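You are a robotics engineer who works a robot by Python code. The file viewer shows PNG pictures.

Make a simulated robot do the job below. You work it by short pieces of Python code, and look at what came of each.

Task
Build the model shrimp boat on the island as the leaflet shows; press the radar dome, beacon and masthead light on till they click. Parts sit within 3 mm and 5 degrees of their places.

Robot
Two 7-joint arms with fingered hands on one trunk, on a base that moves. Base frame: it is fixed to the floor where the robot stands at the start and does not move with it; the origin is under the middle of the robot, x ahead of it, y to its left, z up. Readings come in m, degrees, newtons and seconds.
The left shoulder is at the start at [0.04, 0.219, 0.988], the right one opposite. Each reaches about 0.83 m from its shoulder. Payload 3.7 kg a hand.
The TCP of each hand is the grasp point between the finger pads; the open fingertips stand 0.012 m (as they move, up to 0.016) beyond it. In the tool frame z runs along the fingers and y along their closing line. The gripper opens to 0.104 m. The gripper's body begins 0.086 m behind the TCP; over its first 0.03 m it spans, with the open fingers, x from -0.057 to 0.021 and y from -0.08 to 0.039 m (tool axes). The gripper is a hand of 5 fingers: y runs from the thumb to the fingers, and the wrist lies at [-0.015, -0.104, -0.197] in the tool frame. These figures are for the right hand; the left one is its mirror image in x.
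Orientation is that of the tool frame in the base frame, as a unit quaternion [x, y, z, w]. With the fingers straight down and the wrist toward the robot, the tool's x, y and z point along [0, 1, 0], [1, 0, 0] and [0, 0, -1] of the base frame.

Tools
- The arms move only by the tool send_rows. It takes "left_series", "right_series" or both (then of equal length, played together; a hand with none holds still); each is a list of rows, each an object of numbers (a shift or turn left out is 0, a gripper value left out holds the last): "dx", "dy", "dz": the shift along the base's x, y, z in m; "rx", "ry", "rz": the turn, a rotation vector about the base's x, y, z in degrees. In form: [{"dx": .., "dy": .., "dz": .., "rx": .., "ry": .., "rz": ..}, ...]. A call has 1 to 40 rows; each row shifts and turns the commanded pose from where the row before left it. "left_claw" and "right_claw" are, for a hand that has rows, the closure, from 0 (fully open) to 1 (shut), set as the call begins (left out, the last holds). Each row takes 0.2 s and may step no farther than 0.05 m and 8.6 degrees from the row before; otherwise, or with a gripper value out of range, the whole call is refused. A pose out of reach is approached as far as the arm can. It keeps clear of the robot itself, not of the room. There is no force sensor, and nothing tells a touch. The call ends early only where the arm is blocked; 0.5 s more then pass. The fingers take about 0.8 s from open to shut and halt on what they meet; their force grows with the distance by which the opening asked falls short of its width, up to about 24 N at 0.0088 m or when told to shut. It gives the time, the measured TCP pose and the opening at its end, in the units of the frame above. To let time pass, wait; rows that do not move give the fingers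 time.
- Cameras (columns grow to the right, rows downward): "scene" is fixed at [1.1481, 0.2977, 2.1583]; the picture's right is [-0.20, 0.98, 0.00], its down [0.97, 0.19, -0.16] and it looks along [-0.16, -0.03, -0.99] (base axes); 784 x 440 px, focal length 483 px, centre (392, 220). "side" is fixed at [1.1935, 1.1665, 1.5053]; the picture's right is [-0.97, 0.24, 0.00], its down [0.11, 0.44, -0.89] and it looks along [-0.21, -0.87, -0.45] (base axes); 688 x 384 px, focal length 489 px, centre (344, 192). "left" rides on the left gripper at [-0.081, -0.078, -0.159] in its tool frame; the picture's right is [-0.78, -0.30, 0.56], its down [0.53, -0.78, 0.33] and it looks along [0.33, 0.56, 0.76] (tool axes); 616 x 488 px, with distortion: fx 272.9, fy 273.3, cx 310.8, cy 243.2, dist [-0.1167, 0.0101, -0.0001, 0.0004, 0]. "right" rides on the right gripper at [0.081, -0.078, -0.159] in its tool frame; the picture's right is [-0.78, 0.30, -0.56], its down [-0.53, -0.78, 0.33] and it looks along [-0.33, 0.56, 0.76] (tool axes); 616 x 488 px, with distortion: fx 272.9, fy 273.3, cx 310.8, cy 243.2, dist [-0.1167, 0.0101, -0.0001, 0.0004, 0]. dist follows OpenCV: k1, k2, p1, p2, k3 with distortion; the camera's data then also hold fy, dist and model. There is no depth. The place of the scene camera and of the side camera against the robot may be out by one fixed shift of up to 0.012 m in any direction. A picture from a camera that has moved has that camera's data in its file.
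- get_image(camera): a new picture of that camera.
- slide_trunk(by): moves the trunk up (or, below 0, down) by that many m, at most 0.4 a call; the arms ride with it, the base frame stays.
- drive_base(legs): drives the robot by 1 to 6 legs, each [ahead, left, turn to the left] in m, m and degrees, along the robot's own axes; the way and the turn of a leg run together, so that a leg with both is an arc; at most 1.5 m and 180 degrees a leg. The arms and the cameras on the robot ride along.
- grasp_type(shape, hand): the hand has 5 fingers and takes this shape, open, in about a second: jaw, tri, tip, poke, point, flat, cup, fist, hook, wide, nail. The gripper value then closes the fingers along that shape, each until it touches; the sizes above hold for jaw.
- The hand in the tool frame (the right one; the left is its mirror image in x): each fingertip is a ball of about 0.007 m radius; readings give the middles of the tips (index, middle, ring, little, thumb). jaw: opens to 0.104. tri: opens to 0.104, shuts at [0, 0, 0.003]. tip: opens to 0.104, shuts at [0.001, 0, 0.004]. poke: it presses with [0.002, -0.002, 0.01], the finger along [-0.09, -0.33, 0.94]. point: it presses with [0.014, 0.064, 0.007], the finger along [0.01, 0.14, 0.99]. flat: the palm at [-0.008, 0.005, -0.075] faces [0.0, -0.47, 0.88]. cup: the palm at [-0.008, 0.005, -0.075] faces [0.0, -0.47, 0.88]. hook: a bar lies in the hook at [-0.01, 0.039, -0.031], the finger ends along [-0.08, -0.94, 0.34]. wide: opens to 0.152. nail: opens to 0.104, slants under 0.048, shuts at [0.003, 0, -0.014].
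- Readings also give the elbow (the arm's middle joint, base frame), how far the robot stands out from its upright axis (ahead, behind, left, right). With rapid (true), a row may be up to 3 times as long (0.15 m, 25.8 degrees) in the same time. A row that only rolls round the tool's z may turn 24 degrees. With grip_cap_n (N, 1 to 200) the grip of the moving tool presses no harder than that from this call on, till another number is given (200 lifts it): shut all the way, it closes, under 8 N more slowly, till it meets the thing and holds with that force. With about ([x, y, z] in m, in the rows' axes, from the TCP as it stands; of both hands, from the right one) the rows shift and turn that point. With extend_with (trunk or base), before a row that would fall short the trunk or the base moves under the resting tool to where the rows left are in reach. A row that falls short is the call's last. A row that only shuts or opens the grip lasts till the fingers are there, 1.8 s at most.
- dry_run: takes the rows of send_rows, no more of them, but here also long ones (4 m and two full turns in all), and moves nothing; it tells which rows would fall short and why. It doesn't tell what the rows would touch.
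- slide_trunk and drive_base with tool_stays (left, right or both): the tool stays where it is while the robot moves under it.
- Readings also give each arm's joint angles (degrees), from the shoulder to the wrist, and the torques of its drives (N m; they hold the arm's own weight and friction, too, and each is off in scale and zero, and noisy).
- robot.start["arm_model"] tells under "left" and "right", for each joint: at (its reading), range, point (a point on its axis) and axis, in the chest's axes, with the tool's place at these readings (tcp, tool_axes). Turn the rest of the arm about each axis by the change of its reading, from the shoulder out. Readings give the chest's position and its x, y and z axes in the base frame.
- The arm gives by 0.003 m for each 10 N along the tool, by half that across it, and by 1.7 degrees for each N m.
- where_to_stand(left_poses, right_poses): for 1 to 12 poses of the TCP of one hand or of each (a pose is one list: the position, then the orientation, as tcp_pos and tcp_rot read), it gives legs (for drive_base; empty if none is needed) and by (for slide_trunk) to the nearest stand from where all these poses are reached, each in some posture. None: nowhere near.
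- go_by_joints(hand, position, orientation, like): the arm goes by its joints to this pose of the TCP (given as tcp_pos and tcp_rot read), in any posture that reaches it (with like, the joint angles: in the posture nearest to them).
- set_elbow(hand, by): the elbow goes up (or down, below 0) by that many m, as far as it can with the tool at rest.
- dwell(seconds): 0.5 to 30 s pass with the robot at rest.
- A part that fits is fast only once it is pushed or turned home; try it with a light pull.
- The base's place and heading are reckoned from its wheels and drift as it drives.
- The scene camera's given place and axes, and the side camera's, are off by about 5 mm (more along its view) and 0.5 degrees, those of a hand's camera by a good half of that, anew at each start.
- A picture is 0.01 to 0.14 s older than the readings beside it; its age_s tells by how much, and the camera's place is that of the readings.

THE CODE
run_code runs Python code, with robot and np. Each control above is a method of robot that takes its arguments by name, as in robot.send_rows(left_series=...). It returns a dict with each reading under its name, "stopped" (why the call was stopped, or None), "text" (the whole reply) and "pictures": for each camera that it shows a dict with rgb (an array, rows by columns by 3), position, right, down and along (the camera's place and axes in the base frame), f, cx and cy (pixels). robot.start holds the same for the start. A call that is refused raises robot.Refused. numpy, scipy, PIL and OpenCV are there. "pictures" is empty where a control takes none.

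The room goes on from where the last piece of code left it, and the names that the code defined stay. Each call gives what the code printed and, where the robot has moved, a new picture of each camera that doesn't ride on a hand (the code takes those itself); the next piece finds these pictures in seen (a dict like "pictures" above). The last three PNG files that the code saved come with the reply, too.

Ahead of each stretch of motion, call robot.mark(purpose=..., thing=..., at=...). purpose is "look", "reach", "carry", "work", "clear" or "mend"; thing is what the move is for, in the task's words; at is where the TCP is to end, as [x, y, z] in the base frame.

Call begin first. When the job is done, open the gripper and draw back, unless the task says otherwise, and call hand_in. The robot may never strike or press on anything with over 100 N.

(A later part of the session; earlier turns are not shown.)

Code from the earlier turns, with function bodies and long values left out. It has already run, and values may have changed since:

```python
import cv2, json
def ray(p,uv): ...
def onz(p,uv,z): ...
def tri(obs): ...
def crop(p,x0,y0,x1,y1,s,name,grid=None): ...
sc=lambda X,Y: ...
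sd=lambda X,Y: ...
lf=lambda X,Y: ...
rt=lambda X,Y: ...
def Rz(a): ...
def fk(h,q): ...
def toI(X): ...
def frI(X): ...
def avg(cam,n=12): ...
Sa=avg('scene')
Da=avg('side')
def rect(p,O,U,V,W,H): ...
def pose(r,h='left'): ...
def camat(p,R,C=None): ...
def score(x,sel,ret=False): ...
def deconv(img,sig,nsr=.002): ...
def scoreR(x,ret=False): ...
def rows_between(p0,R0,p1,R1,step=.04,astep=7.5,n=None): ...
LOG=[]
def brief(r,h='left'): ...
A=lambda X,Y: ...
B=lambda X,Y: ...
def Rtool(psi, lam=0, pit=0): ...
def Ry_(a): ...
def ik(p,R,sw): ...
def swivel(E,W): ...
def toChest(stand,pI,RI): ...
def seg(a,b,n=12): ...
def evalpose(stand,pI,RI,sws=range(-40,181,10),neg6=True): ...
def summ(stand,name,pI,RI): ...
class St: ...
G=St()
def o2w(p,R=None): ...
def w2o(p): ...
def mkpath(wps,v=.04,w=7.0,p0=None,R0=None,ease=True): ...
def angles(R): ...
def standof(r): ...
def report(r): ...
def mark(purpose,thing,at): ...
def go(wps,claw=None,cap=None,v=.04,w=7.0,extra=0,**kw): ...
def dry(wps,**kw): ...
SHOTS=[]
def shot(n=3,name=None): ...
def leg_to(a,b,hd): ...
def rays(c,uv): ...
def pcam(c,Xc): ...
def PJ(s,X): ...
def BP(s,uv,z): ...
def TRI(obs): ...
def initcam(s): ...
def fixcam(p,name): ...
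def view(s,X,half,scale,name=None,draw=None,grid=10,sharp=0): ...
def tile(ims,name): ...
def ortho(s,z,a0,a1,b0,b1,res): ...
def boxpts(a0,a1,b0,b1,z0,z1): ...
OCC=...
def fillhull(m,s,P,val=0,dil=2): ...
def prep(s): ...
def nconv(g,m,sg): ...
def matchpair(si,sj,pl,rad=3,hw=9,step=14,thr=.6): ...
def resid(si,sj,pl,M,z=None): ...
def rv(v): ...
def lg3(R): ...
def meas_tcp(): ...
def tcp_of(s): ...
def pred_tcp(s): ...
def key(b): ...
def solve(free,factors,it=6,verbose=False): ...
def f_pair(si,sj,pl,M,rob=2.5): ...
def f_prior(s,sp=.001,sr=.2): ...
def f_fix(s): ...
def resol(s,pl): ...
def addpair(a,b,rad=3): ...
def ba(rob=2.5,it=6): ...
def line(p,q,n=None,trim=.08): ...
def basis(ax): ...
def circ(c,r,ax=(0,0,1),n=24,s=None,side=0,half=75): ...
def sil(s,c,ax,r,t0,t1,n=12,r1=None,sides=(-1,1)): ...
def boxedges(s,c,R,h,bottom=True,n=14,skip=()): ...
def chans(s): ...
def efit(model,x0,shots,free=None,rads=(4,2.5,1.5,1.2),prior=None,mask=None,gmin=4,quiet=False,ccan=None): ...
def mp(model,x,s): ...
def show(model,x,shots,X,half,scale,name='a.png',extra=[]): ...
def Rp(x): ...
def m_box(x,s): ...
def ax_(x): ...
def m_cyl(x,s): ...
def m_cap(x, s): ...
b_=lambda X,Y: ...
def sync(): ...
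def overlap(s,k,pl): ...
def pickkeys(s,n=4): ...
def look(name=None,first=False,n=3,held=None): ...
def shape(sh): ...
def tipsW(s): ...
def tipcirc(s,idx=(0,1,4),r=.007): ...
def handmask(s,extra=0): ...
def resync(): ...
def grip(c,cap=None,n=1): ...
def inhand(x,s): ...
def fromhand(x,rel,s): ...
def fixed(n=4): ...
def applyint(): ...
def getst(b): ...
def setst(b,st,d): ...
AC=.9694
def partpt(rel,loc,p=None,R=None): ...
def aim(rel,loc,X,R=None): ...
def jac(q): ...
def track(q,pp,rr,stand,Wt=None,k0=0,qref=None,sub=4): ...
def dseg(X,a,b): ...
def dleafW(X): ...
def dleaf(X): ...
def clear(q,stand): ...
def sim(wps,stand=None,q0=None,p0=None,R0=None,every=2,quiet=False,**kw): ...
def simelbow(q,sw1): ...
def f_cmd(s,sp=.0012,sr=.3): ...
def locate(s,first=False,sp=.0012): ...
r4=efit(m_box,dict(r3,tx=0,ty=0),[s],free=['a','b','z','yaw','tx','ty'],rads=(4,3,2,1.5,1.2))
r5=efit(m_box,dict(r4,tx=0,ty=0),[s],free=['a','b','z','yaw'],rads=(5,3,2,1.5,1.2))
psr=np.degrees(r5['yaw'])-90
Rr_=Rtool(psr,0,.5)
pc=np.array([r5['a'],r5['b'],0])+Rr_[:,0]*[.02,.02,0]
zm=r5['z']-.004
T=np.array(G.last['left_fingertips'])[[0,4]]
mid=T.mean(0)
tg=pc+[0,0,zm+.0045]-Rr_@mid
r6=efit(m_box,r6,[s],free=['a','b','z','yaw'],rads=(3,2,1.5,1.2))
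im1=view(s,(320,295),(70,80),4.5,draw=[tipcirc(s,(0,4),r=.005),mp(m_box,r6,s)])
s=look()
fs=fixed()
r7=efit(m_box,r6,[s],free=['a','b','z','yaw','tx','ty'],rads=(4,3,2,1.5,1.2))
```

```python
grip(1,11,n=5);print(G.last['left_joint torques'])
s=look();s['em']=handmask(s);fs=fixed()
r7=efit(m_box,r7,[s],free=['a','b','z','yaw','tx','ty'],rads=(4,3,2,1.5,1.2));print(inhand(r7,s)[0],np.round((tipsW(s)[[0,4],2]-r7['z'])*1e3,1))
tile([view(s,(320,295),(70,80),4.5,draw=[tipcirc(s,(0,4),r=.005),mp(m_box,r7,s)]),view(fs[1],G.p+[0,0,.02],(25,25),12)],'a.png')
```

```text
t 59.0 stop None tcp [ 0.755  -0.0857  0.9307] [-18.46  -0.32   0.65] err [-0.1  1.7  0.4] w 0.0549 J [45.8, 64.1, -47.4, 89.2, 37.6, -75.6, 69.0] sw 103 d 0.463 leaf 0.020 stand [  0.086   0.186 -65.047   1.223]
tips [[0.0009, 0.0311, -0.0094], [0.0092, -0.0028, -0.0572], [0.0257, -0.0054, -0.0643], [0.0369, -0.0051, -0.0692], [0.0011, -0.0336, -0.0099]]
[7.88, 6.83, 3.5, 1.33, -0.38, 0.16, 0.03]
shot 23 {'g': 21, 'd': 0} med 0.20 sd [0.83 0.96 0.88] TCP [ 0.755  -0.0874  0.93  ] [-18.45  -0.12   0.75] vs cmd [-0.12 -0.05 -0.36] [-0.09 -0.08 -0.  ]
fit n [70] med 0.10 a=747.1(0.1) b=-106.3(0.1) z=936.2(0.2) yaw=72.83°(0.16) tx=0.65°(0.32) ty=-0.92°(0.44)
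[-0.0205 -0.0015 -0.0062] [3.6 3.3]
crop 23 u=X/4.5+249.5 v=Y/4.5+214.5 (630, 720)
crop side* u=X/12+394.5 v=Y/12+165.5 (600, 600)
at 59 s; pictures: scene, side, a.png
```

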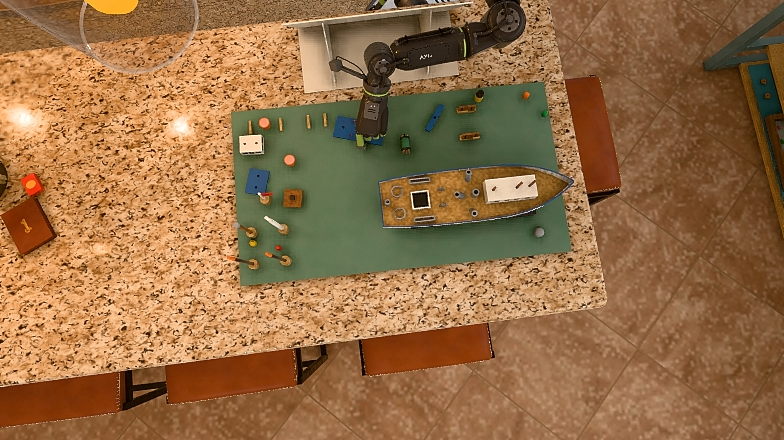

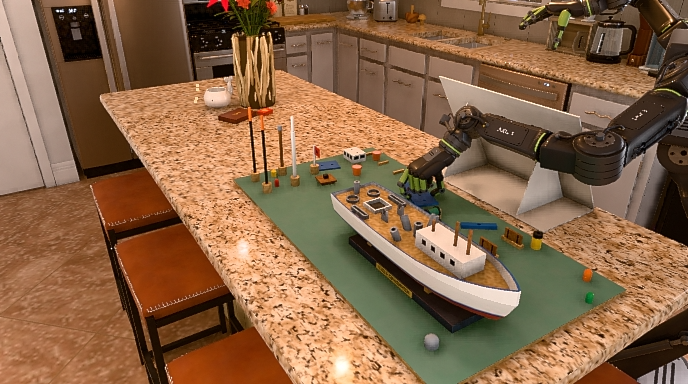

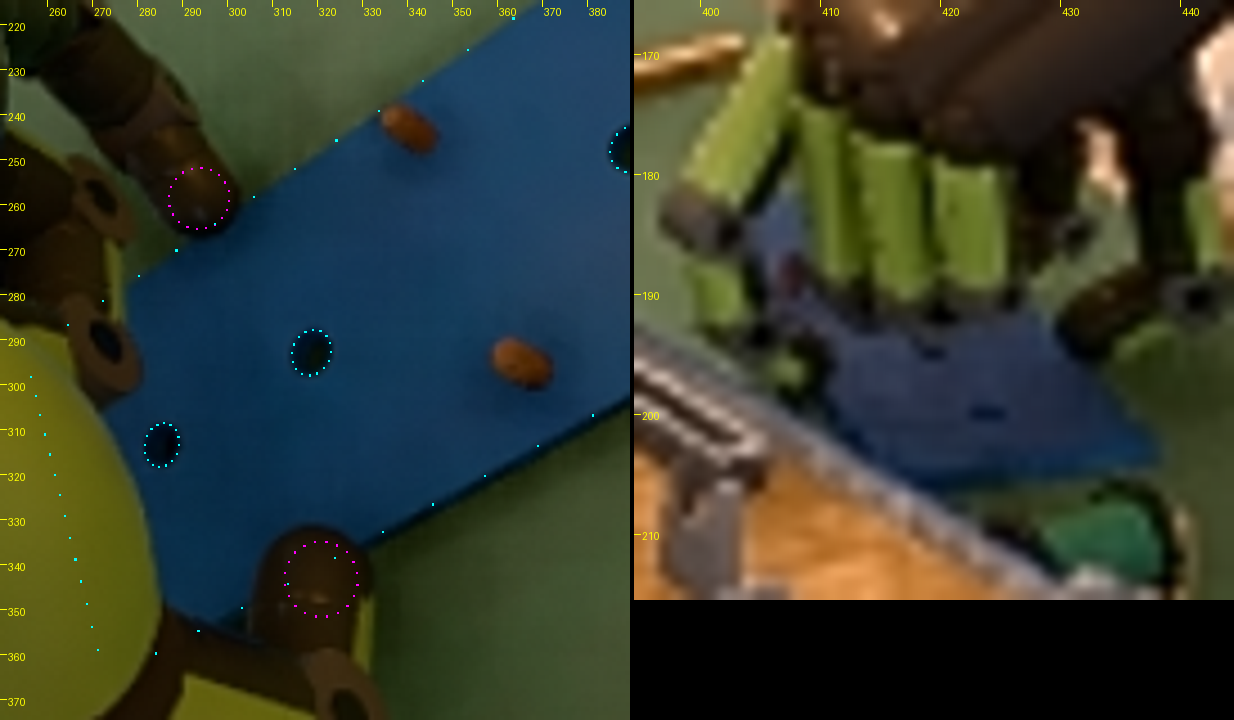

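```python
rel=inhand(r7,s)
mark('carry','cabin roof',G.p+[0,0,.016])
go([(G.p+[0,0,.020],None)],v=.007,extra=1);G.p-=[0,0,.0045]
print(np.array(G.last['left_fingertips'])[[0,4]])
s=look();s['em']=handmask(s);fs=fixed()
r8=efit(m_box,fromhand(r7,rel,s),[s],free=['a','b','z','yaw','tx','ty'],rads=(6,4,3,2,1.5,1.2));print(inhand(r8,s))
tile([view(s,(370,280),(130,105),3.5,draw=[mp(m_box,r8,s),tipcirc(s,(0,4),r=.005)]),view(fs[1],G.p,(28,28),11)],'a.png')
```

```text
t 60.3 stop None tcp [ 0.7574 -0.087   0.9448] [-18.37  -0.08   0.57] err [ 2.4  0.4 -5.2] w 0.0549 J [47.1, 64.7, -46.6, 90.4, 38.7, -77.8, 67.9] sw 104 d 0.458 leaf 0.019 stand [  0.086   0.186 -65.046   1.222]
[[ 0.0009  0.0311 -0.0094]
 [ 0.0003 -0.0329 -0.0097]]
shot 24 {'g': 22, 'd': 0} med 0.16 sd [0.83 0.97 0.89] TCP [ 0.7558 -0.0877  0.945 ] [-18.39   0.05   0.63] vs cmd [ 0.81 -0.3  -0.46] [0.19 0.06 0.05]
fit n [71] med 0.13 a=748.8(0.1) b=-107.4(0.1) z=947.0(0.2) yaw=73.78°(0.19) tx=9.14°(0.36) ty=-2.95°(0.37)
(array([-0.0208, -0.0004, -0.002 ]), array([[ 0.9854, -0.0376, -0.1661],
       [-0.036 , -0.9993,  0.0122],
       [-0.1664, -0.0061, -0.986 ]]))
crop 24 u=X/3.5+239.5 v=Y/3.5+174.5 (910, 735)
crop side* u=X/11+390.5 v=Y/11+164.5 (616, 616)
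at 60 s; pictures: scene, side, a.png
```

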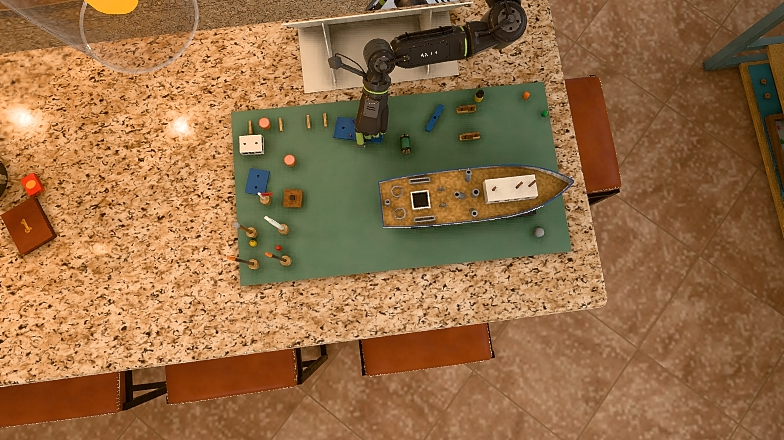

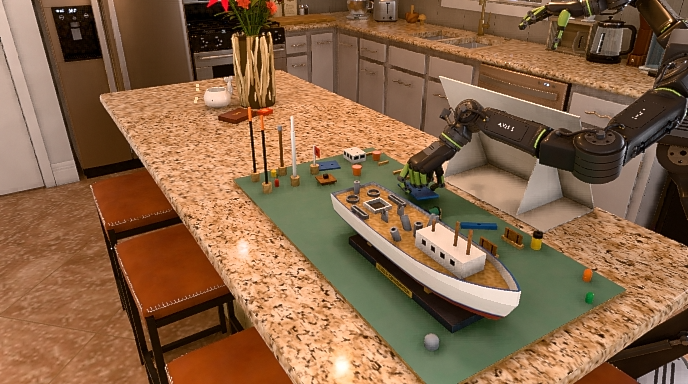

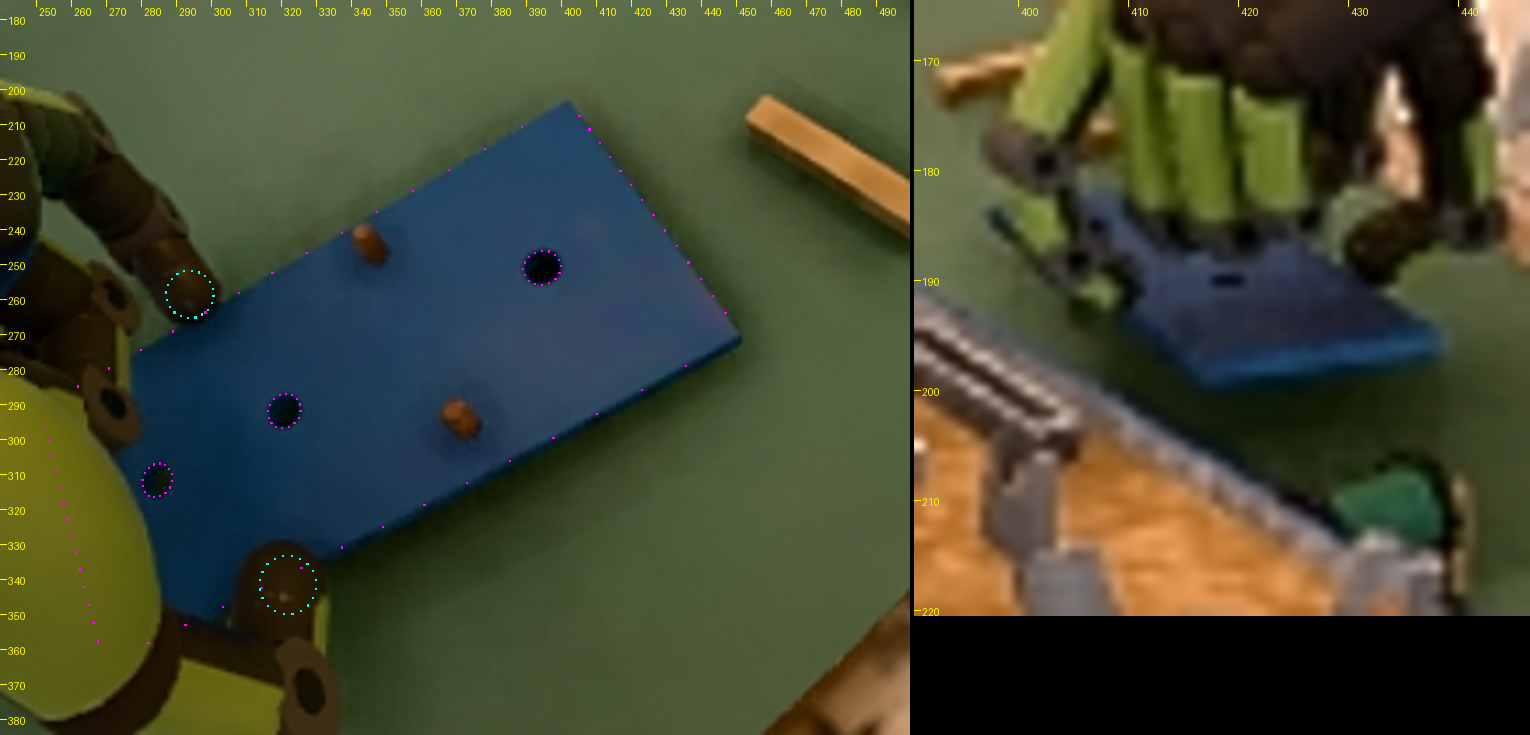

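```python
t1=G.p+[.04,.005,0];t2=t1*[1,1,0]+[0,0,.9375]
mark('mend','cabin roof',t2)
go([(t1+[-.008,0,-.002],None),(t2,None)],v=.012)
grip(.365,200)
s=look();s['em']=handmask(s)
x0=fromhand(r7,(np.array([-.0205,-.001,.002]),rel[1]),s);x0.update(tx=0,ty=0,z=.9355)
r9=efit(m_box,x0,[s],free=['a','b','z','yaw'],rads=(7,5,3,2,1.5,1.2));print(inhand(r9,s)[0],np.round((tipsW(s)[[0,4],2]-r9['z'])*1e3,1))
view(s,(370,280),(130,105),3,'a.png',draw=[mp(m_box,r9,s),tipcirc(s,(0,4),r=.005)])
```

```text
t 61.8 stop None tcp [ 0.7963 -0.0823  0.9384] [-18.38  -0.08   0.57] err [0.5 0.4 0.9] w 0.0544 J [47.8, 63.9, -45.8, 81.5, 39.8, -72.4, 61.7] sw 105 d 0.488 leaf 0.017 stand [  0.086   0.186 -65.047   1.222]
t 63.1 stop None tcp [ 0.7967 -0.0827  0.9388] [-18.38  -0.08   0.57] err [ 0.9 -0.   1.3] w 0.066 J [47.9, 63.8, -45.8, 81.4, 39.8, -72.4, 61.6] sw 105 d 0.489 leaf 0.017 stand [  0.086   0.186 -65.047   1.222]
tips [[-0.0003, 0.0394, -0.0002], [0.0093, -0.0044, -0.0477], [0.0241, -0.007, -0.057], [0.036, -0.0077, -0.0626], [-0.0002, -0.0422, -0.0009]]
shot 25 {'g': 41, 'd': 0} med 0.14 sd [0.68 0.87 0.77] TCP [ 0.7959 -0.0825  0.9375] [-18.38   0.05   0.68] vs cmd [ 0.04  0.2  -0.03] [-0.01 -0.05  0.02]
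fit n [82] med 0.14 a=788.6(0.1) b=-101.4(0.1) z=936.1(0.2) yaw=71.46°(0.08)
[-0.0202 -0.0009  0.0013] [2.  1.8]
crop 25 u=X/3+239.5 v=Y/3+174.5 (780, 630)
at 63 s; pictures: scene, side, a.png
```

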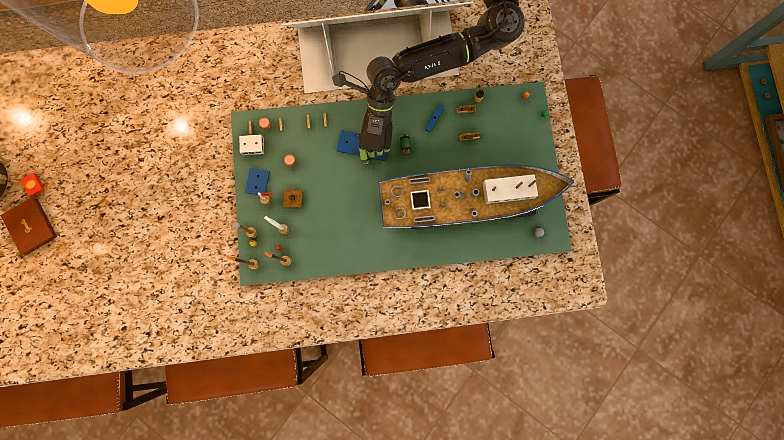

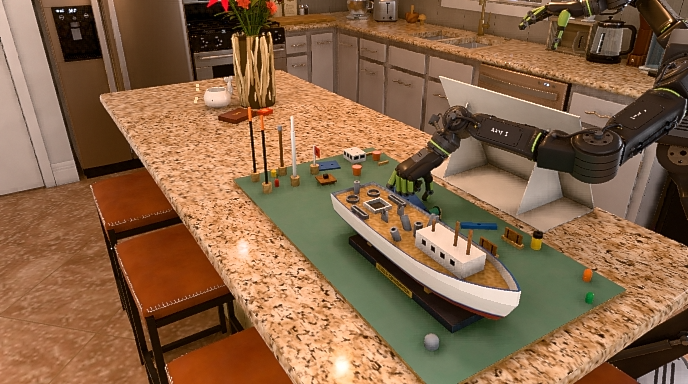

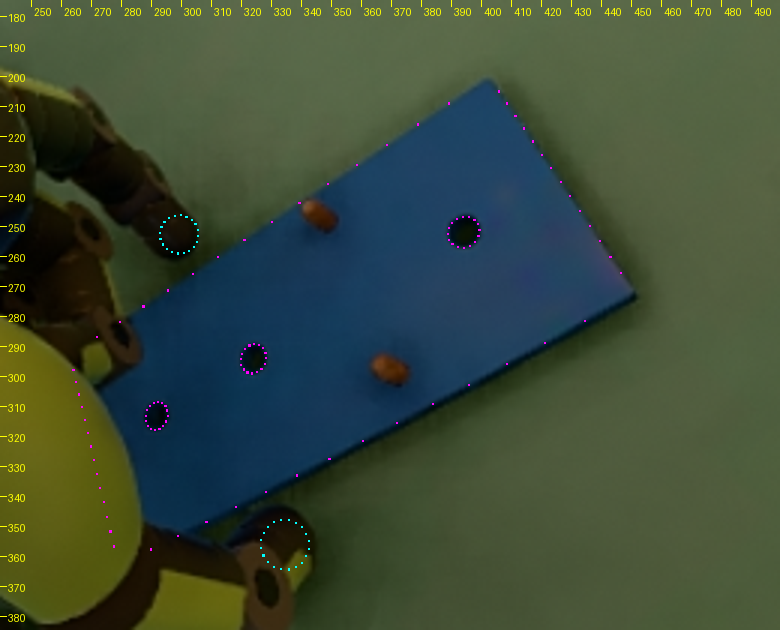

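```python
psr=np.degrees(r9['yaw'])-90;Rr_=Rtool(psr,0,.5);pc=np.array([r9['a'],r9['b'],r9['z']+.0008])+Rr_[:,0]*[-.0005,-.0005,0]
sim([(pc,Rr_)],quiet=True)
mark('reach','cabin roof',pc)
go([((G.p+pc)/2+[0,0,.003],Rr_),(pc,Rr_)],v=.008)
def nailclose(c1=.42):
    go([(G.p-[0,0,.0065],None)],claw=c1,v=.003,extra=1);print(np.array(G.last['left_fingertips'])[[0,4]])
    go([(G.p-[0,0,.005],None)],claw=1,cap=11,v=.0017,extra=4);print(np.array(G.last['left_fingertips'])[[0,4]])
nailclose()
s=look();s['em']=handmask(s)
r7=efit(m_box,dict(r9,tx=0,ty=0),[s],free=['a','b','z','yaw','tx','ty'],rads=(6,4,3,2,1.5,1.2));print(inhand(r7,s)[0],np.round((tipsW(s)[[0,4],2]-r7['z'])*1e3,1))
view(s,(350,290),(100,90),3.5,'a.png',draw=[mp(m_box,r7,s),tipcirc(s,(0,4),r=.005)])
```

```text
rows 1 min clear [-0.003  0.021  0.08   0.092] min margin [116.  82. 100.  66. 126.  42. 111.] max d 0.500 end q [ 50.  59. -47.  78.  38. -73.  61.] sw 108
t 64.4 stop None tcp [ 0.7876 -0.1003  0.9367] [-18.3   -0.16   0.33] err [-0.9  1.6 -0.2] w 0.0661 J [49.7, 60.5, -46.2, 79.7, 38.1, -74.0, 61.6] sw 107 d 0.494 leaf 0.003 stand [  0.086   0.186 -65.047   1.222]
t 65.9 stop None tcp [ 0.7888 -0.1016  0.9342] [-18.37  -0.48   0.33] err [0.3 0.2 3.8] w 0.0623 J [50.8, 60.9, -48.3, 79.2, 39.0, -72.9, 62.3] sw 106 d 0.496 leaf 0.003 stand [  0.086   0.186 -65.047   1.222]
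[[ 0.0002  0.0327 -0.0025]
 [ 0.0008 -0.0335 -0.0041]]
t 68.0 stop None tcp [ 0.7879 -0.1005  0.9307] [-18.46  -0.49   0.17] err [-0.6  1.4  5.3] w 0.0577 J [50.5, 60.5, -48.4, 78.7, 38.9, -72.4, 62.1] sw 106 d 0.497 leaf 0.002 stand [  0.086   0.186 -65.047   1.222]
[[-0.0003  0.0321 -0.0061]
 [-0.0008 -0.0342 -0.0074]]
shot 26 {'g': 36, 'd': 0} med 0.11 sd [0.7  0.89 0.81] TCP [ 0.7884 -0.102   0.9287] [-18.54  -0.22   0.54] vs cmd [-0.11 -0.12  3.25] [-0.23  0.03 -0.  ]
fit n [59] med 0.10 a=787.0(0.2) b=-100.7(0.1) z=933.9(0.3) yaw=71.52°(0.17) tx=0.33°(0.31) ty=-1.00°(0.48)
[ 0.0008 -0.0017 -0.0052] [1.2 1.9]
crop 26 u=X/3.5+249.5 v=Y/3.5+199.5 (700, 630)
at 68 s; pictures: scene, side, a.png
```

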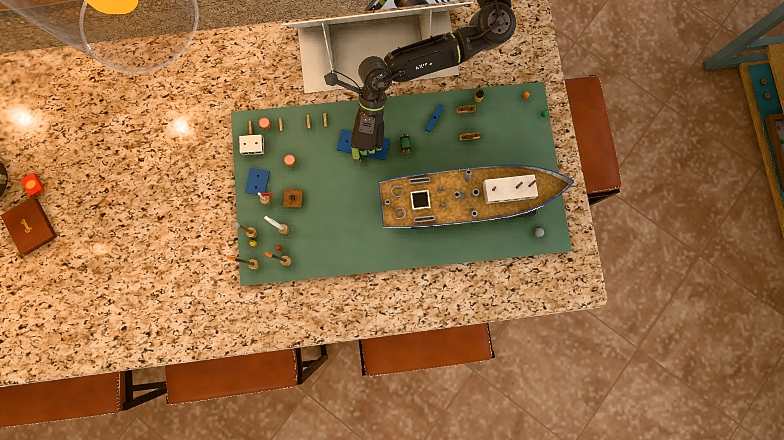

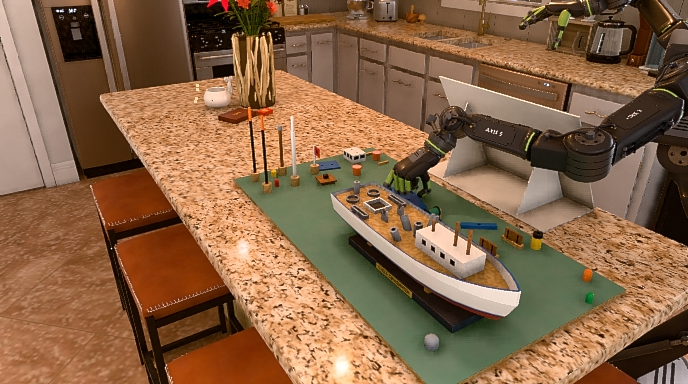

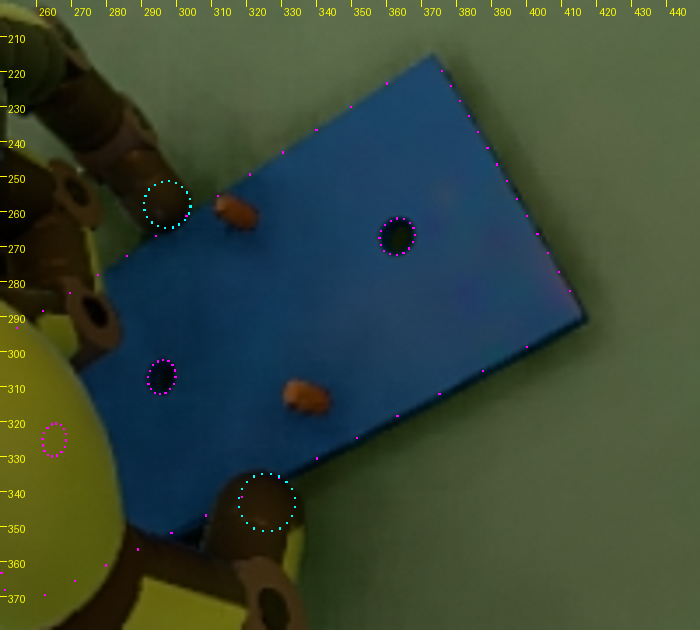

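```python
rel=inhand(r7,s);G.p-=[0,0,.003]
wp=[(G.p+[0,0,.005],None),(G.p+[0,.002,.012],None),(G.p+[-.002,.012,.022],None)]
sim(wp,v=.002,every=4)
mark('carry','cabin roof',wp[-1][0])
go(wp[:1],v=.0013);print(np.array(G.last['left_fingertips'])[[0,4]])
go(wp[1:],v=.006);print(np.array(G.last['left_fingertips'])[[0,4]])
s=look();s['em']=handmask(s);fs=fixed()
r8=efit(m_box,fromhand(r7,rel,s),[s],free=['a','b','z','yaw','tx','ty'],rads=(6,4,3,2,1.5,1.2));print(inhand(r8,s))
d=np.abs(fs[0]['f32']-Sa['f32']).mean(2);print('leaflet change',d[20:90,285:330].mean(),d[250:280,300:360].mean())
tile([view(s,(350,290),(100,90),3.5,draw=[mp(m_box,r8,s),tipcirc(s,(0,4),r=.005)]),view(fs[0],(480,30),(50,40),5)],'a.png')
```

```text
3 [ 0.788 -0.102  0.932] [ 51.  60. -49.  78.  38. -72.  62.] cl [-0.002  0.021  0.083  0.091] sw 106 d 0.500
7 [ 0.788 -0.099  0.939] [ 51.  61. -48.  79.  39. -73.  62.] cl [0.001 0.021 0.08  0.093] sw 106 d 0.497
11 [ 0.787 -0.094  0.945] [ 51.  62. -48.  80.  39. -74.  62.] cl [0.005 0.022 0.076 0.094] sw 106 d 0.493
14 [ 0.786 -0.09   0.948] [ 51.  63. -48.  81.  40. -74.  62.] cl [0.009 0.022 0.074 0.094] sw 105 d 0.489
rows 15 min clear [-0.002  0.021  0.074  0.089] min margin [117.  83.  98.  63. 124.  41. 110.] max d 0.501 end q [ 51.  63. -48.  81.  40. -74.  62.] sw 105
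t 69.5 stop None tcp [ 0.7883 -0.1007  0.9306] [-18.46  -0.32   0.16] err [-0.1  1.3 -0.1] w 0.0545 J [50.4, 60.7, -48.4, 79.2, 38.7, -72.7, 62.5] sw 106 d 0.496 leaf 0.002 stand [  0.086   0.186 -65.049   1.221]
[[-0.0013  0.0319 -0.0095]
 [ 0.     -0.0333 -0.0098]]
t 70.8 stop None tcp [ 0.7859 -0.088   0.9477] [-18.62  -0.4    0.25] err [-0.5  2.   0. ] w 0.0541 J [50.0, 63.7, -47.2, 83.1, 40.3, -74.5, 62.7] sw 105 d 0.483 leaf 0.014 stand [  0.086   0.186 -65.049   1.221]
[[-0.0001  0.0307 -0.0085]
 [ 0.     -0.0333 -0.0098]]
shot 27 {'g': 34, 'd': 0} med 0.16 sd [0.75 0.92 0.82] TCP [ 0.7858 -0.0895  0.9472] [-18.45  -0.28   0.45] vs cmd [-0.57  0.47 -0.43] [-0.02  0.11  0.09]
fit n [60] med 0.13 a=784.9(0.2) b=-88.0(0.1) z=953.4(0.4) yaw=70.96°(0.25) tx=2.37°(0.42) ty=-0.70°(0.64)
(array([ 0.0011, -0.0013, -0.0062]), array([[ 0.9988,  0.0102, -0.0479],
       [ 0.0107, -0.9999,  0.0093],
       [-0.0478, -0.0098, -0.9988]]))
leaflet change 4.0422482 0.50339514
crop 27 u=X/3.5+249.5 v=Y/3.5+199.5 (700, 630)
crop scene* u=X/5+429.5 v=Y/5+-0.5 (500, 350)
at 71 s; pictures: scene, side, a.png
```

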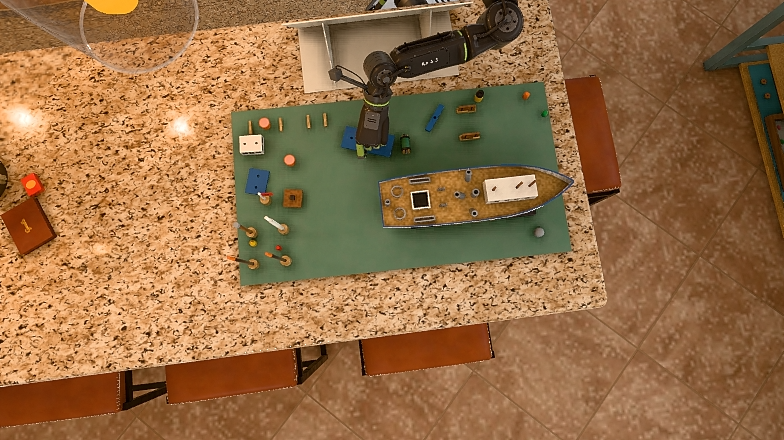

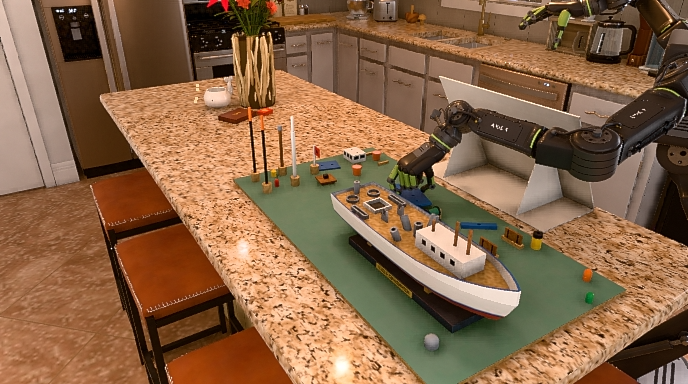

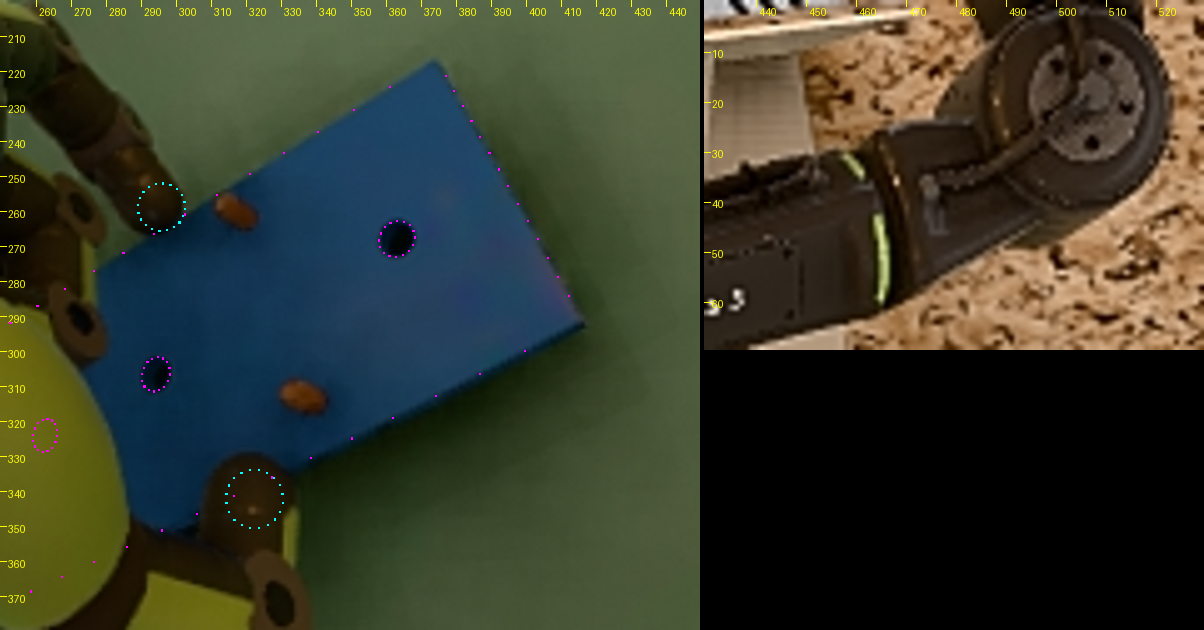

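```python
def shift(a,b,sl):
    g=lambda x:cv2.GaussianBlur(x['f32'][sl].mean(2),(0,0),.7)
    return cv2.findTransformECC(g(a),g(b),np.eye(2,3,dtype=np.float32),cv2.MOTION_TRANSLATION)[1][:,2]
print('leaflet shift px',shift(fs[0],Sa,np.s_[70:98,294:326]),shift(fs[1],Da,np.s_[205:238,520:560]))
relr=inhand(r8,s);heldbox=boxpts(-.068,.068,-.032,.032,-.018,.002)
tg=np.array([AC+.001,.235,1.108])
wp=[([.788,-.055,.985],Rtool(-17)),([.83,.05,1.08],Rtool(-10)),([.92,.19,1.125],Rtool(-2)),(tg,Rtool(.5))]
sim(wp,quiet=True,v=.03)
mark('carry','cabin roof',tg)
go(wp,v=.03)
s=look(held=heldbox);s['em']=handmask(s);fs=fixed()
r8=efit(m_box,fromhand(r7,relr,s),[s],free=['a','b','z','yaw','tx','ty'],rads=(6,4,3,2,1.5,1.2));print(inhand(r8,s))
r9=efit(m_box,r8,[s]+fs,free=['a','b','z','yaw','tx','ty'],rads=(1.5,1.2))
tile([view(s,(350,290),(100,90),3,draw=[mp(m_box,r9,s)]),view(fs[1],[AC,.236,1.1],50,6,draw=[mp(m_box,r9,fs[1])])],'a.png')
```

```text
leaflet shift px [0.0554 0.0779] [-0.1206  0.2622]
rows 16 min clear [0.017 0.02  0.068 0.087] min margin [111.  53. 100.  47. 100.  32. 110.] max d 0.572 end q [ 59.  86. -33.  49.  56. -74.  24.] sw 115
t 74.5 stop None tcp [0.9726 0.2364 1.1072] [ 0.33 -0.08 -0.51] err [ 2.2  1.4 -0.8] w 0.0542 J [55.7, 87.0, -29.5, 49.6, 56.4, -74.7, 23.6] sw 115 d 0.571 leaf 0.102 stand [  0.086   0.186 -65.046   1.221]
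shot 28 {'g': 350, 'd': 210} med 0.06 sd [0.06 0.05 0.07] TCP [0.9728 0.2359 1.1077] [ 0.33  0.02 -0.39] vs cmd [ 2.41  0.9  -0.28] [ 0.02  0.39 -0.17]
fit n [59] med 0.11 a=971.8(0.2) b=236.5(0.1) z=1113.5(0.3) yaw=90.68°(0.20) tx=5.33°(0.46) ty=0.64°(0.46)
(array([ 0.0006, -0.001 , -0.0058]), array([[ 0.9957, -0.0066, -0.0926],
       [-0.0063, -1.    ,  0.0038],
       [-0.0927, -0.0032, -0.9957]]))
fit n [59, 70, 99] med 0.12 a=971.7(0.1) b=236.4(0.1) z=1113.8(0.1) yaw=90.64°(0.12) tx=5.33°(0.15) ty=0.74°(0.28)
crop 28 u=X/3+249.5 v=Y/3+199.5 (600, 540)
crop side* u=X/6+401.5 v=Y/6+164.5 (600, 600)
at 74 s; pictures: scene, side, a.png
```

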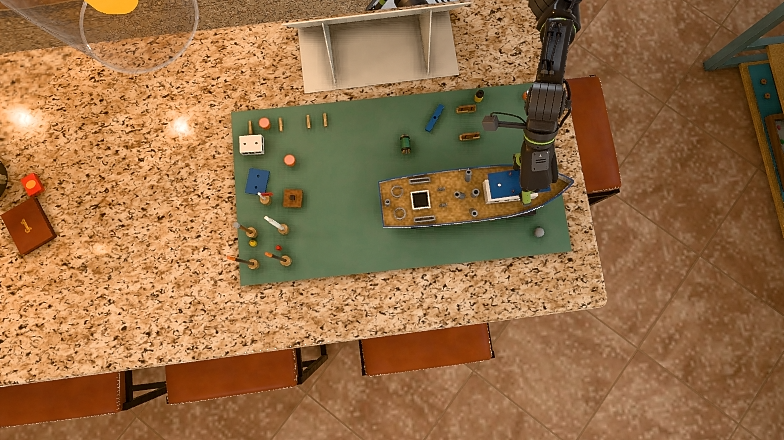

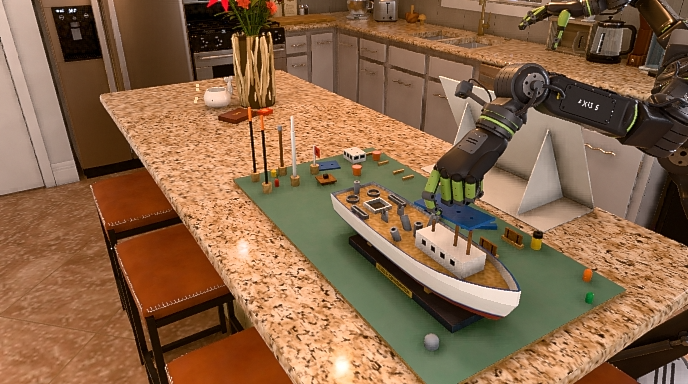

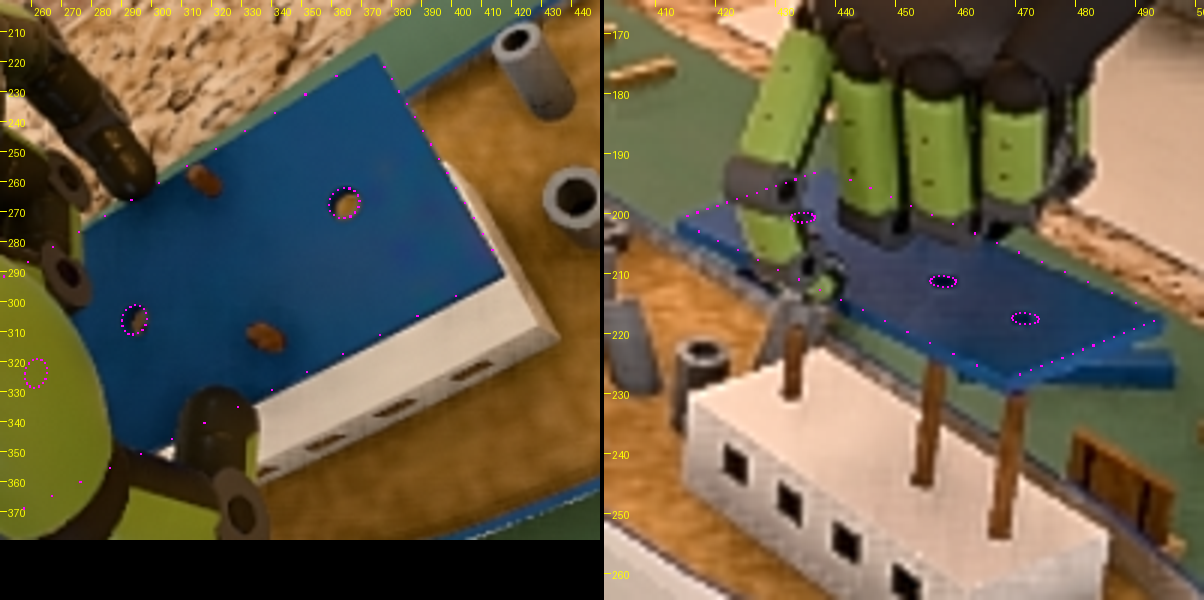

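```python
relr=inhand(r9,s)
R1=rv([np.radians(-.6),0,0])@Rz(90).as_matrix()@relr[1].T
tg=aim(relr,[.028,0,-.004],[AC,.2639,1.0985],R1)
mark('carry','cabin roof',tg-[0,0,.03])
go([(tg,R1)],v=.005,w=2.5)
s=look(held=heldbox);s['em']=handmask(s);fs=fixed()
r9=efit(m_box,fromhand(r7,relr,s),[s]+fs,free=['a','b','z','yaw','tx','ty'],rads=(2,1.5,1.2));relr=inhand(r9,s)
print(partpt(relr,[.043,0,-.004]),partpt(relr,[.013,0,-.004]),partpt(relr,[-.043,0,-.004]))
```

```text
t 75.8 stop None tcp [0.9692 0.2351 1.0974] [-0.19 -6.06  0.46] err [-1.4  0.3  0.6] w 0.0542 J [48.1, 94.3, -37.4, 52.8, 74.5, -63.9, 28.1] sw 99 d 0.564 leaf 0.126 stand [  0.086   0.186 -65.049   1.221]
shot 29 {'g': 331, 'd': 170} med 0.06 sd [0.06 0.06 0.07] TCP [0.9701 0.2348 1.0969] [-0.17 -6.02  0.54] vs cmd [-0.55 -0.03  0.18] [-0.11 -0.22  0.14]
fit n [57, 68, 94] med 0.15 a=968.9(0.1) b=235.9(0.1) z=1102.8(0.1) yaw=90.23°(0.13) tx=-0.23°(0.17) ty=-0.51°(0.33)
[0.9688 0.2789 1.0986] [0.9689 0.2489 1.0988] [0.9691 0.1929 1.099 ]
at 76 s; pictures: scene, side
```

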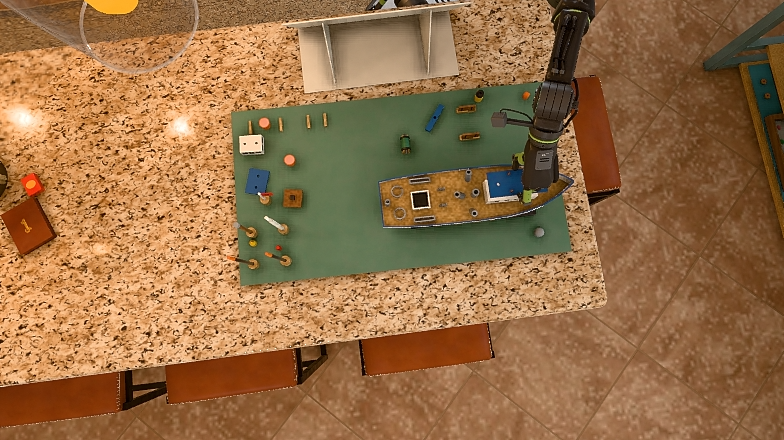

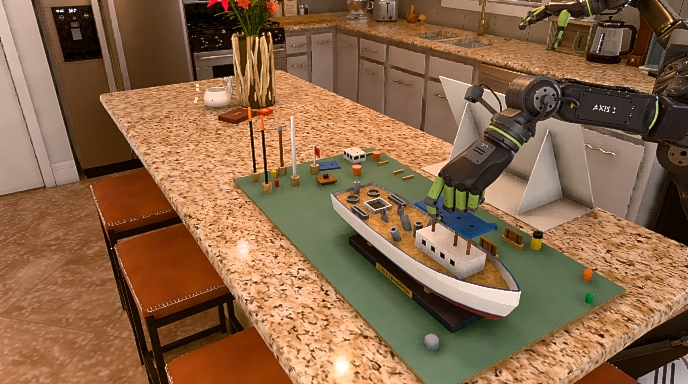

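```python
t1=aim(relr,[.028,0,-.004],[AC,.2639,1.097]);t2=t1-[0,0,.009]
go([(t1,None),(t2,None)],v=.0022)
s=look(held=heldbox);s['em']=handmask(s);fs=fixed()
r9=efit(m_box,fromhand(r7,relr,s),[s]+fs,free=['a','b','z','yaw','tx','ty'],rads=(5,3,2,1.5,1.2));relr=inhand(r9,s)
print(partpt(relr,[.043,0,-.004]),partpt(relr,[.013,0,-.004]),partpt(relr,[-.043,0,-.004]))
tile([view(s,(340,290),(90,70),3,draw=[mp(m_box,r9,s)]),view(fs[1],[AC,.236,1.09],(50,35),6,draw=[mp(m_box,r9,fs[1])])],'a.png')
```

```text
t 77.4 stop None tcp [0.97   0.2332 1.0861] [-0.2  -6.03  0.3 ] err [-0.6 -1.6 -0.2] w 0.0542 J [47.1, 94.9, -39.8, 53.3, 76.6, -61.6, 28.9] sw 95 d 0.563 leaf 0.128 stand [  0.086   0.186 -65.045   1.221]
shot 30 {'g': 435, 'd': 237} med 0.06 sd [0.05 0.05 0.06] TCP [0.9704 0.2347 1.0871] [-0.19 -6.08  0.46] vs cmd [-0.28 -0.08  0.87] [-0.07  0.08 -0.01]
fit n [57, 67, 94] med 0.17 a=969.3(0.1) b=236.0(0.0) z=1092.8(0.1) yaw=90.01°(0.13) tx=1.66°(0.20) ty=-0.30°(0.33)
[0.9693 0.2791 1.09  ] [0.9693 0.2491 1.0891] [0.9694 0.1931 1.0875]
crop 30 u=X/3+249.5 v=Y/3+219.5 (540, 420)
crop side* u=X/6+400.5 v=Y/6+184.5 (600, 420)
at 77 s; pictures: scene, side, a.png
```

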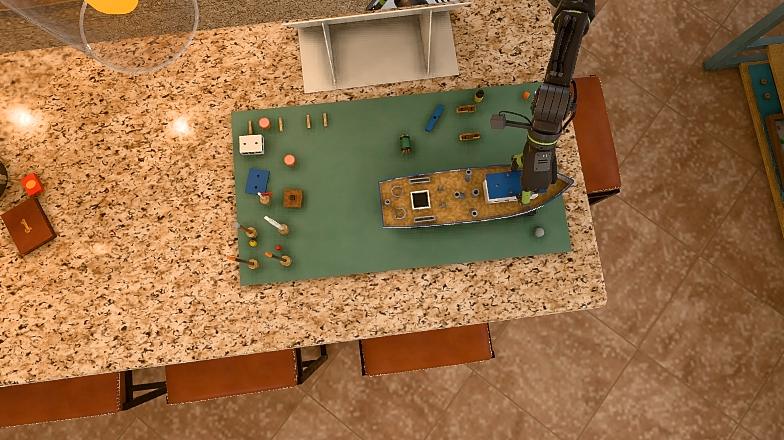

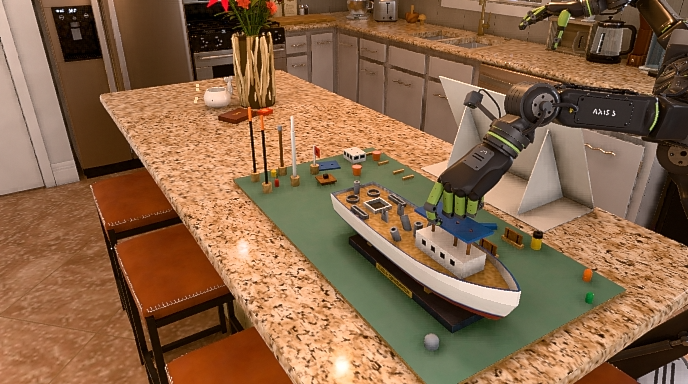

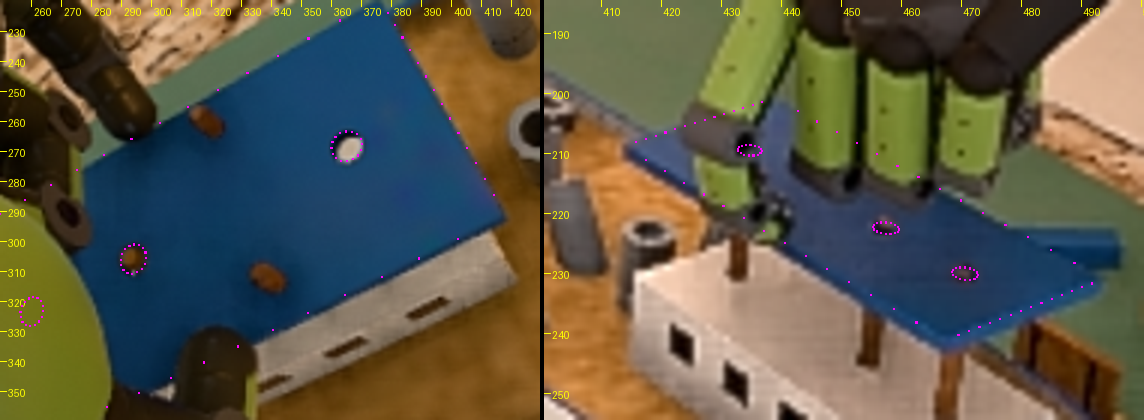

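```python
go([(G.p-[0,0,.012],None),(G.p-[0,0,.023],None)],v=.004)
s=look(held=heldbox);s['em']=handmask(s);fs=fixed()
r9=efit(m_box,fromhand(r7,relr,s),[s]+fs,free=['a','b','z','yaw','tx','ty'],rads=(5,3,2,1.5,1.2));relr=inhand(r9,s)
d=partpt(relr,[-.043,0,-.004]);print(partpt(relr,[.043,0,-.004]),d)
im1=view(s,(340,290),(90,70),3,draw=[mp(m_box,r9,s)])
if d[2]<1.069:
    mark('clear','cabin roof',G.p)
    grip(.33,200)
    OCC['cab']=boxpts(AC-.03,AC+.03,.17,.302,1.0175,1.065)
    s=look();s['em']=handmask(s);fs=fixed()
    r10=efit(m_box,dict(r9,z=1.0537,tx=0,ty=0),[s]+fs,free=['a','b','z','yaw','tx','ty'],rads=(4,3,2,1.5,1.2))
    tile([im1,view(s,(350,290),(90,70),3,draw=[mp(m_box,r10,s)]),view(fs[1],[AC,.236,1.07],(50,35),6,draw=[mp(m_box,r10,fs[1])])],'a.png')
else: im1.save('a.png')
```

```text
t 79.1 stop None tcp [0.9687 0.2355 1.0789] [-0.2  -6.62  1.45] err [-1.6  0.8 14.8] w 0.0528 J [45.9, 95.9, -43.3, 53.6, 79.9, -57.4, 29.6] sw 91 d 0.563 leaf 0.131 stand [  0.086   0.186 -65.042   1.222]
shot 31 {'g': 442, 'd': 240} med 0.07 sd [0.05 0.04 0.05] TCP [0.9694 0.235  1.0792] [-0.18 -6.62  1.43] vs cmd [-0.94  0.3  15.07] [-0.54 -0.97 -0.  ]
fit n [59, 69, 93] med 0.17 a=968.9(0.1) b=236.2(0.1) z=1086.8(0.1) yaw=90.11°(0.13) tx=7.10°(0.25) ty=0.35°(0.38)
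[0.9688 0.2794 1.0881] [0.9689 0.194  1.0775]
crop 31 u=X/3+249.5 v=Y/3+219.5 (540, 420)
at 79 s; pictures: scene, side, a.png
```

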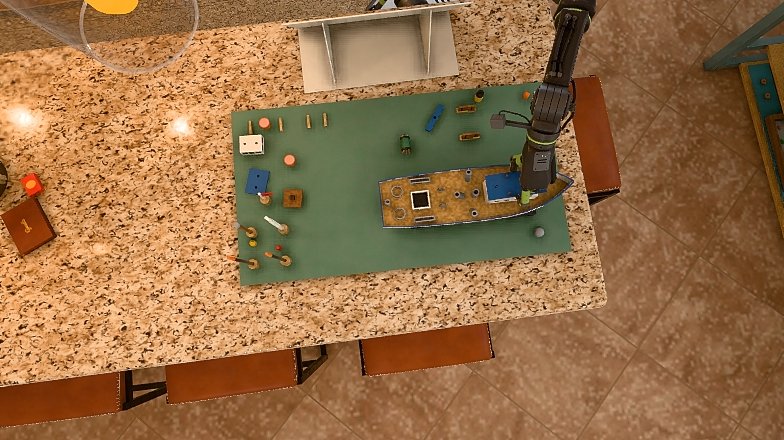

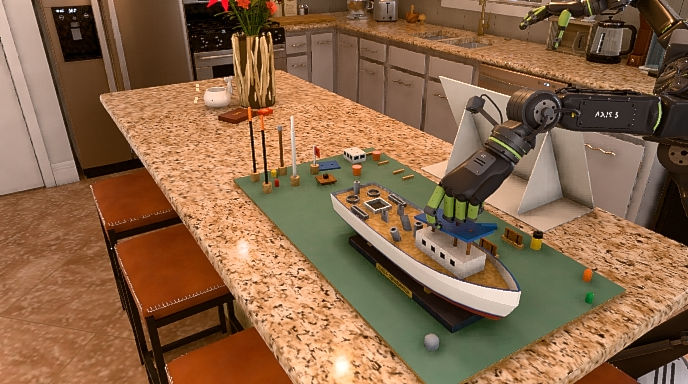

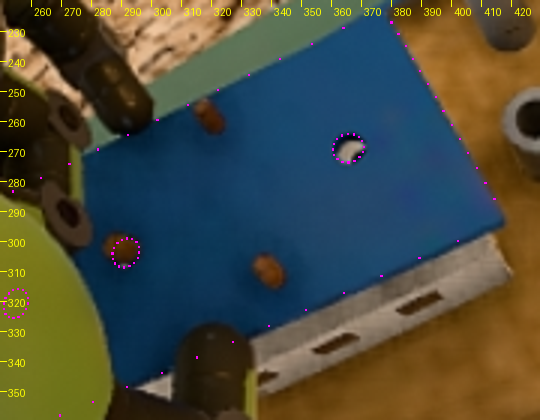

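```python
mark('mend','cabin roof',G.p+[0,0,.003])
pa_,Ra_=G.p.copy(),G.R.copy();G.p,G.R=SHOTS[-1]['cmd']
go([(G.p+[0,0,.0175],None)],v=.006)
s=look(held=heldbox);s['em']=handmask(s);fs=fixed()
r9=efit(m_box,fromhand(r7,relr,s),[s]+fs,free=['a','b','z','yaw','tx','ty'],rads=(5,3,2,1.5,1.2));relr=inhand(r9,s)
print(partpt(relr,[.043,0,-.004]),partpt(relr,[-.043,0,-.004]),np.array(G.last['left_fingertips'])[[0,4]])
print('hull shift px',shift(fs[0],Sa,np.s_[170:235,372:450]),shift(fs[1],Da,np.s_[270:335,400:520]))
tile([view(s,(340,290),(90,70),3,draw=[mp(m_box,r9,s)]),view(fs[1],[AC,.236,1.08],(50,35),6,draw=[mp(m_box,r9,fs[1])])],'a.png')
```

```text
t 80.2 stop None tcp [0.9701 0.2349 1.0818] [-0.19 -6.13  0.37] err [-0.2  0.2  0.2] w 0.0538 J [46.4, 95.2, -41.1, 53.5, 77.8, -60.3, 29.4] sw 93 d 0.563 leaf 0.129 stand [  0.086   0.186 -65.04    1.221]
shot 32 {'g': 348, 'd': 189} med 0.06 sd [0.05 0.05 0.06] TCP [0.9703 0.2348 1.0809] [-0.17 -6.05  0.46] vs cmd [-0.08  0.15 -0.77] [ 0.03 -0.01  0.02]
fit n [56, 71, 95] med 0.15 a=969.1(0.1) b=235.9(0.1) z=1087.6(0.1) yaw=90.13°(0.12) tx=8.08°(0.15) ty=0.16°(0.38)
[0.969  0.279  1.0896] [0.9691 0.1939 1.0776] [[ 0.0003  0.0314 -0.0096]
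 [-0.0015 -0.0328 -0.0099]]
hull shift px [-0.0261 -0.0265] [-0.44   -0.2664]
crop 32 u=X/3+249.5 v=Y/3+219.5 (540, 420)
crop side* u=X/6+400.5 v=Y/6+189.5 (600, 420)
at 80 s; pictures: scene, side, a.png
```

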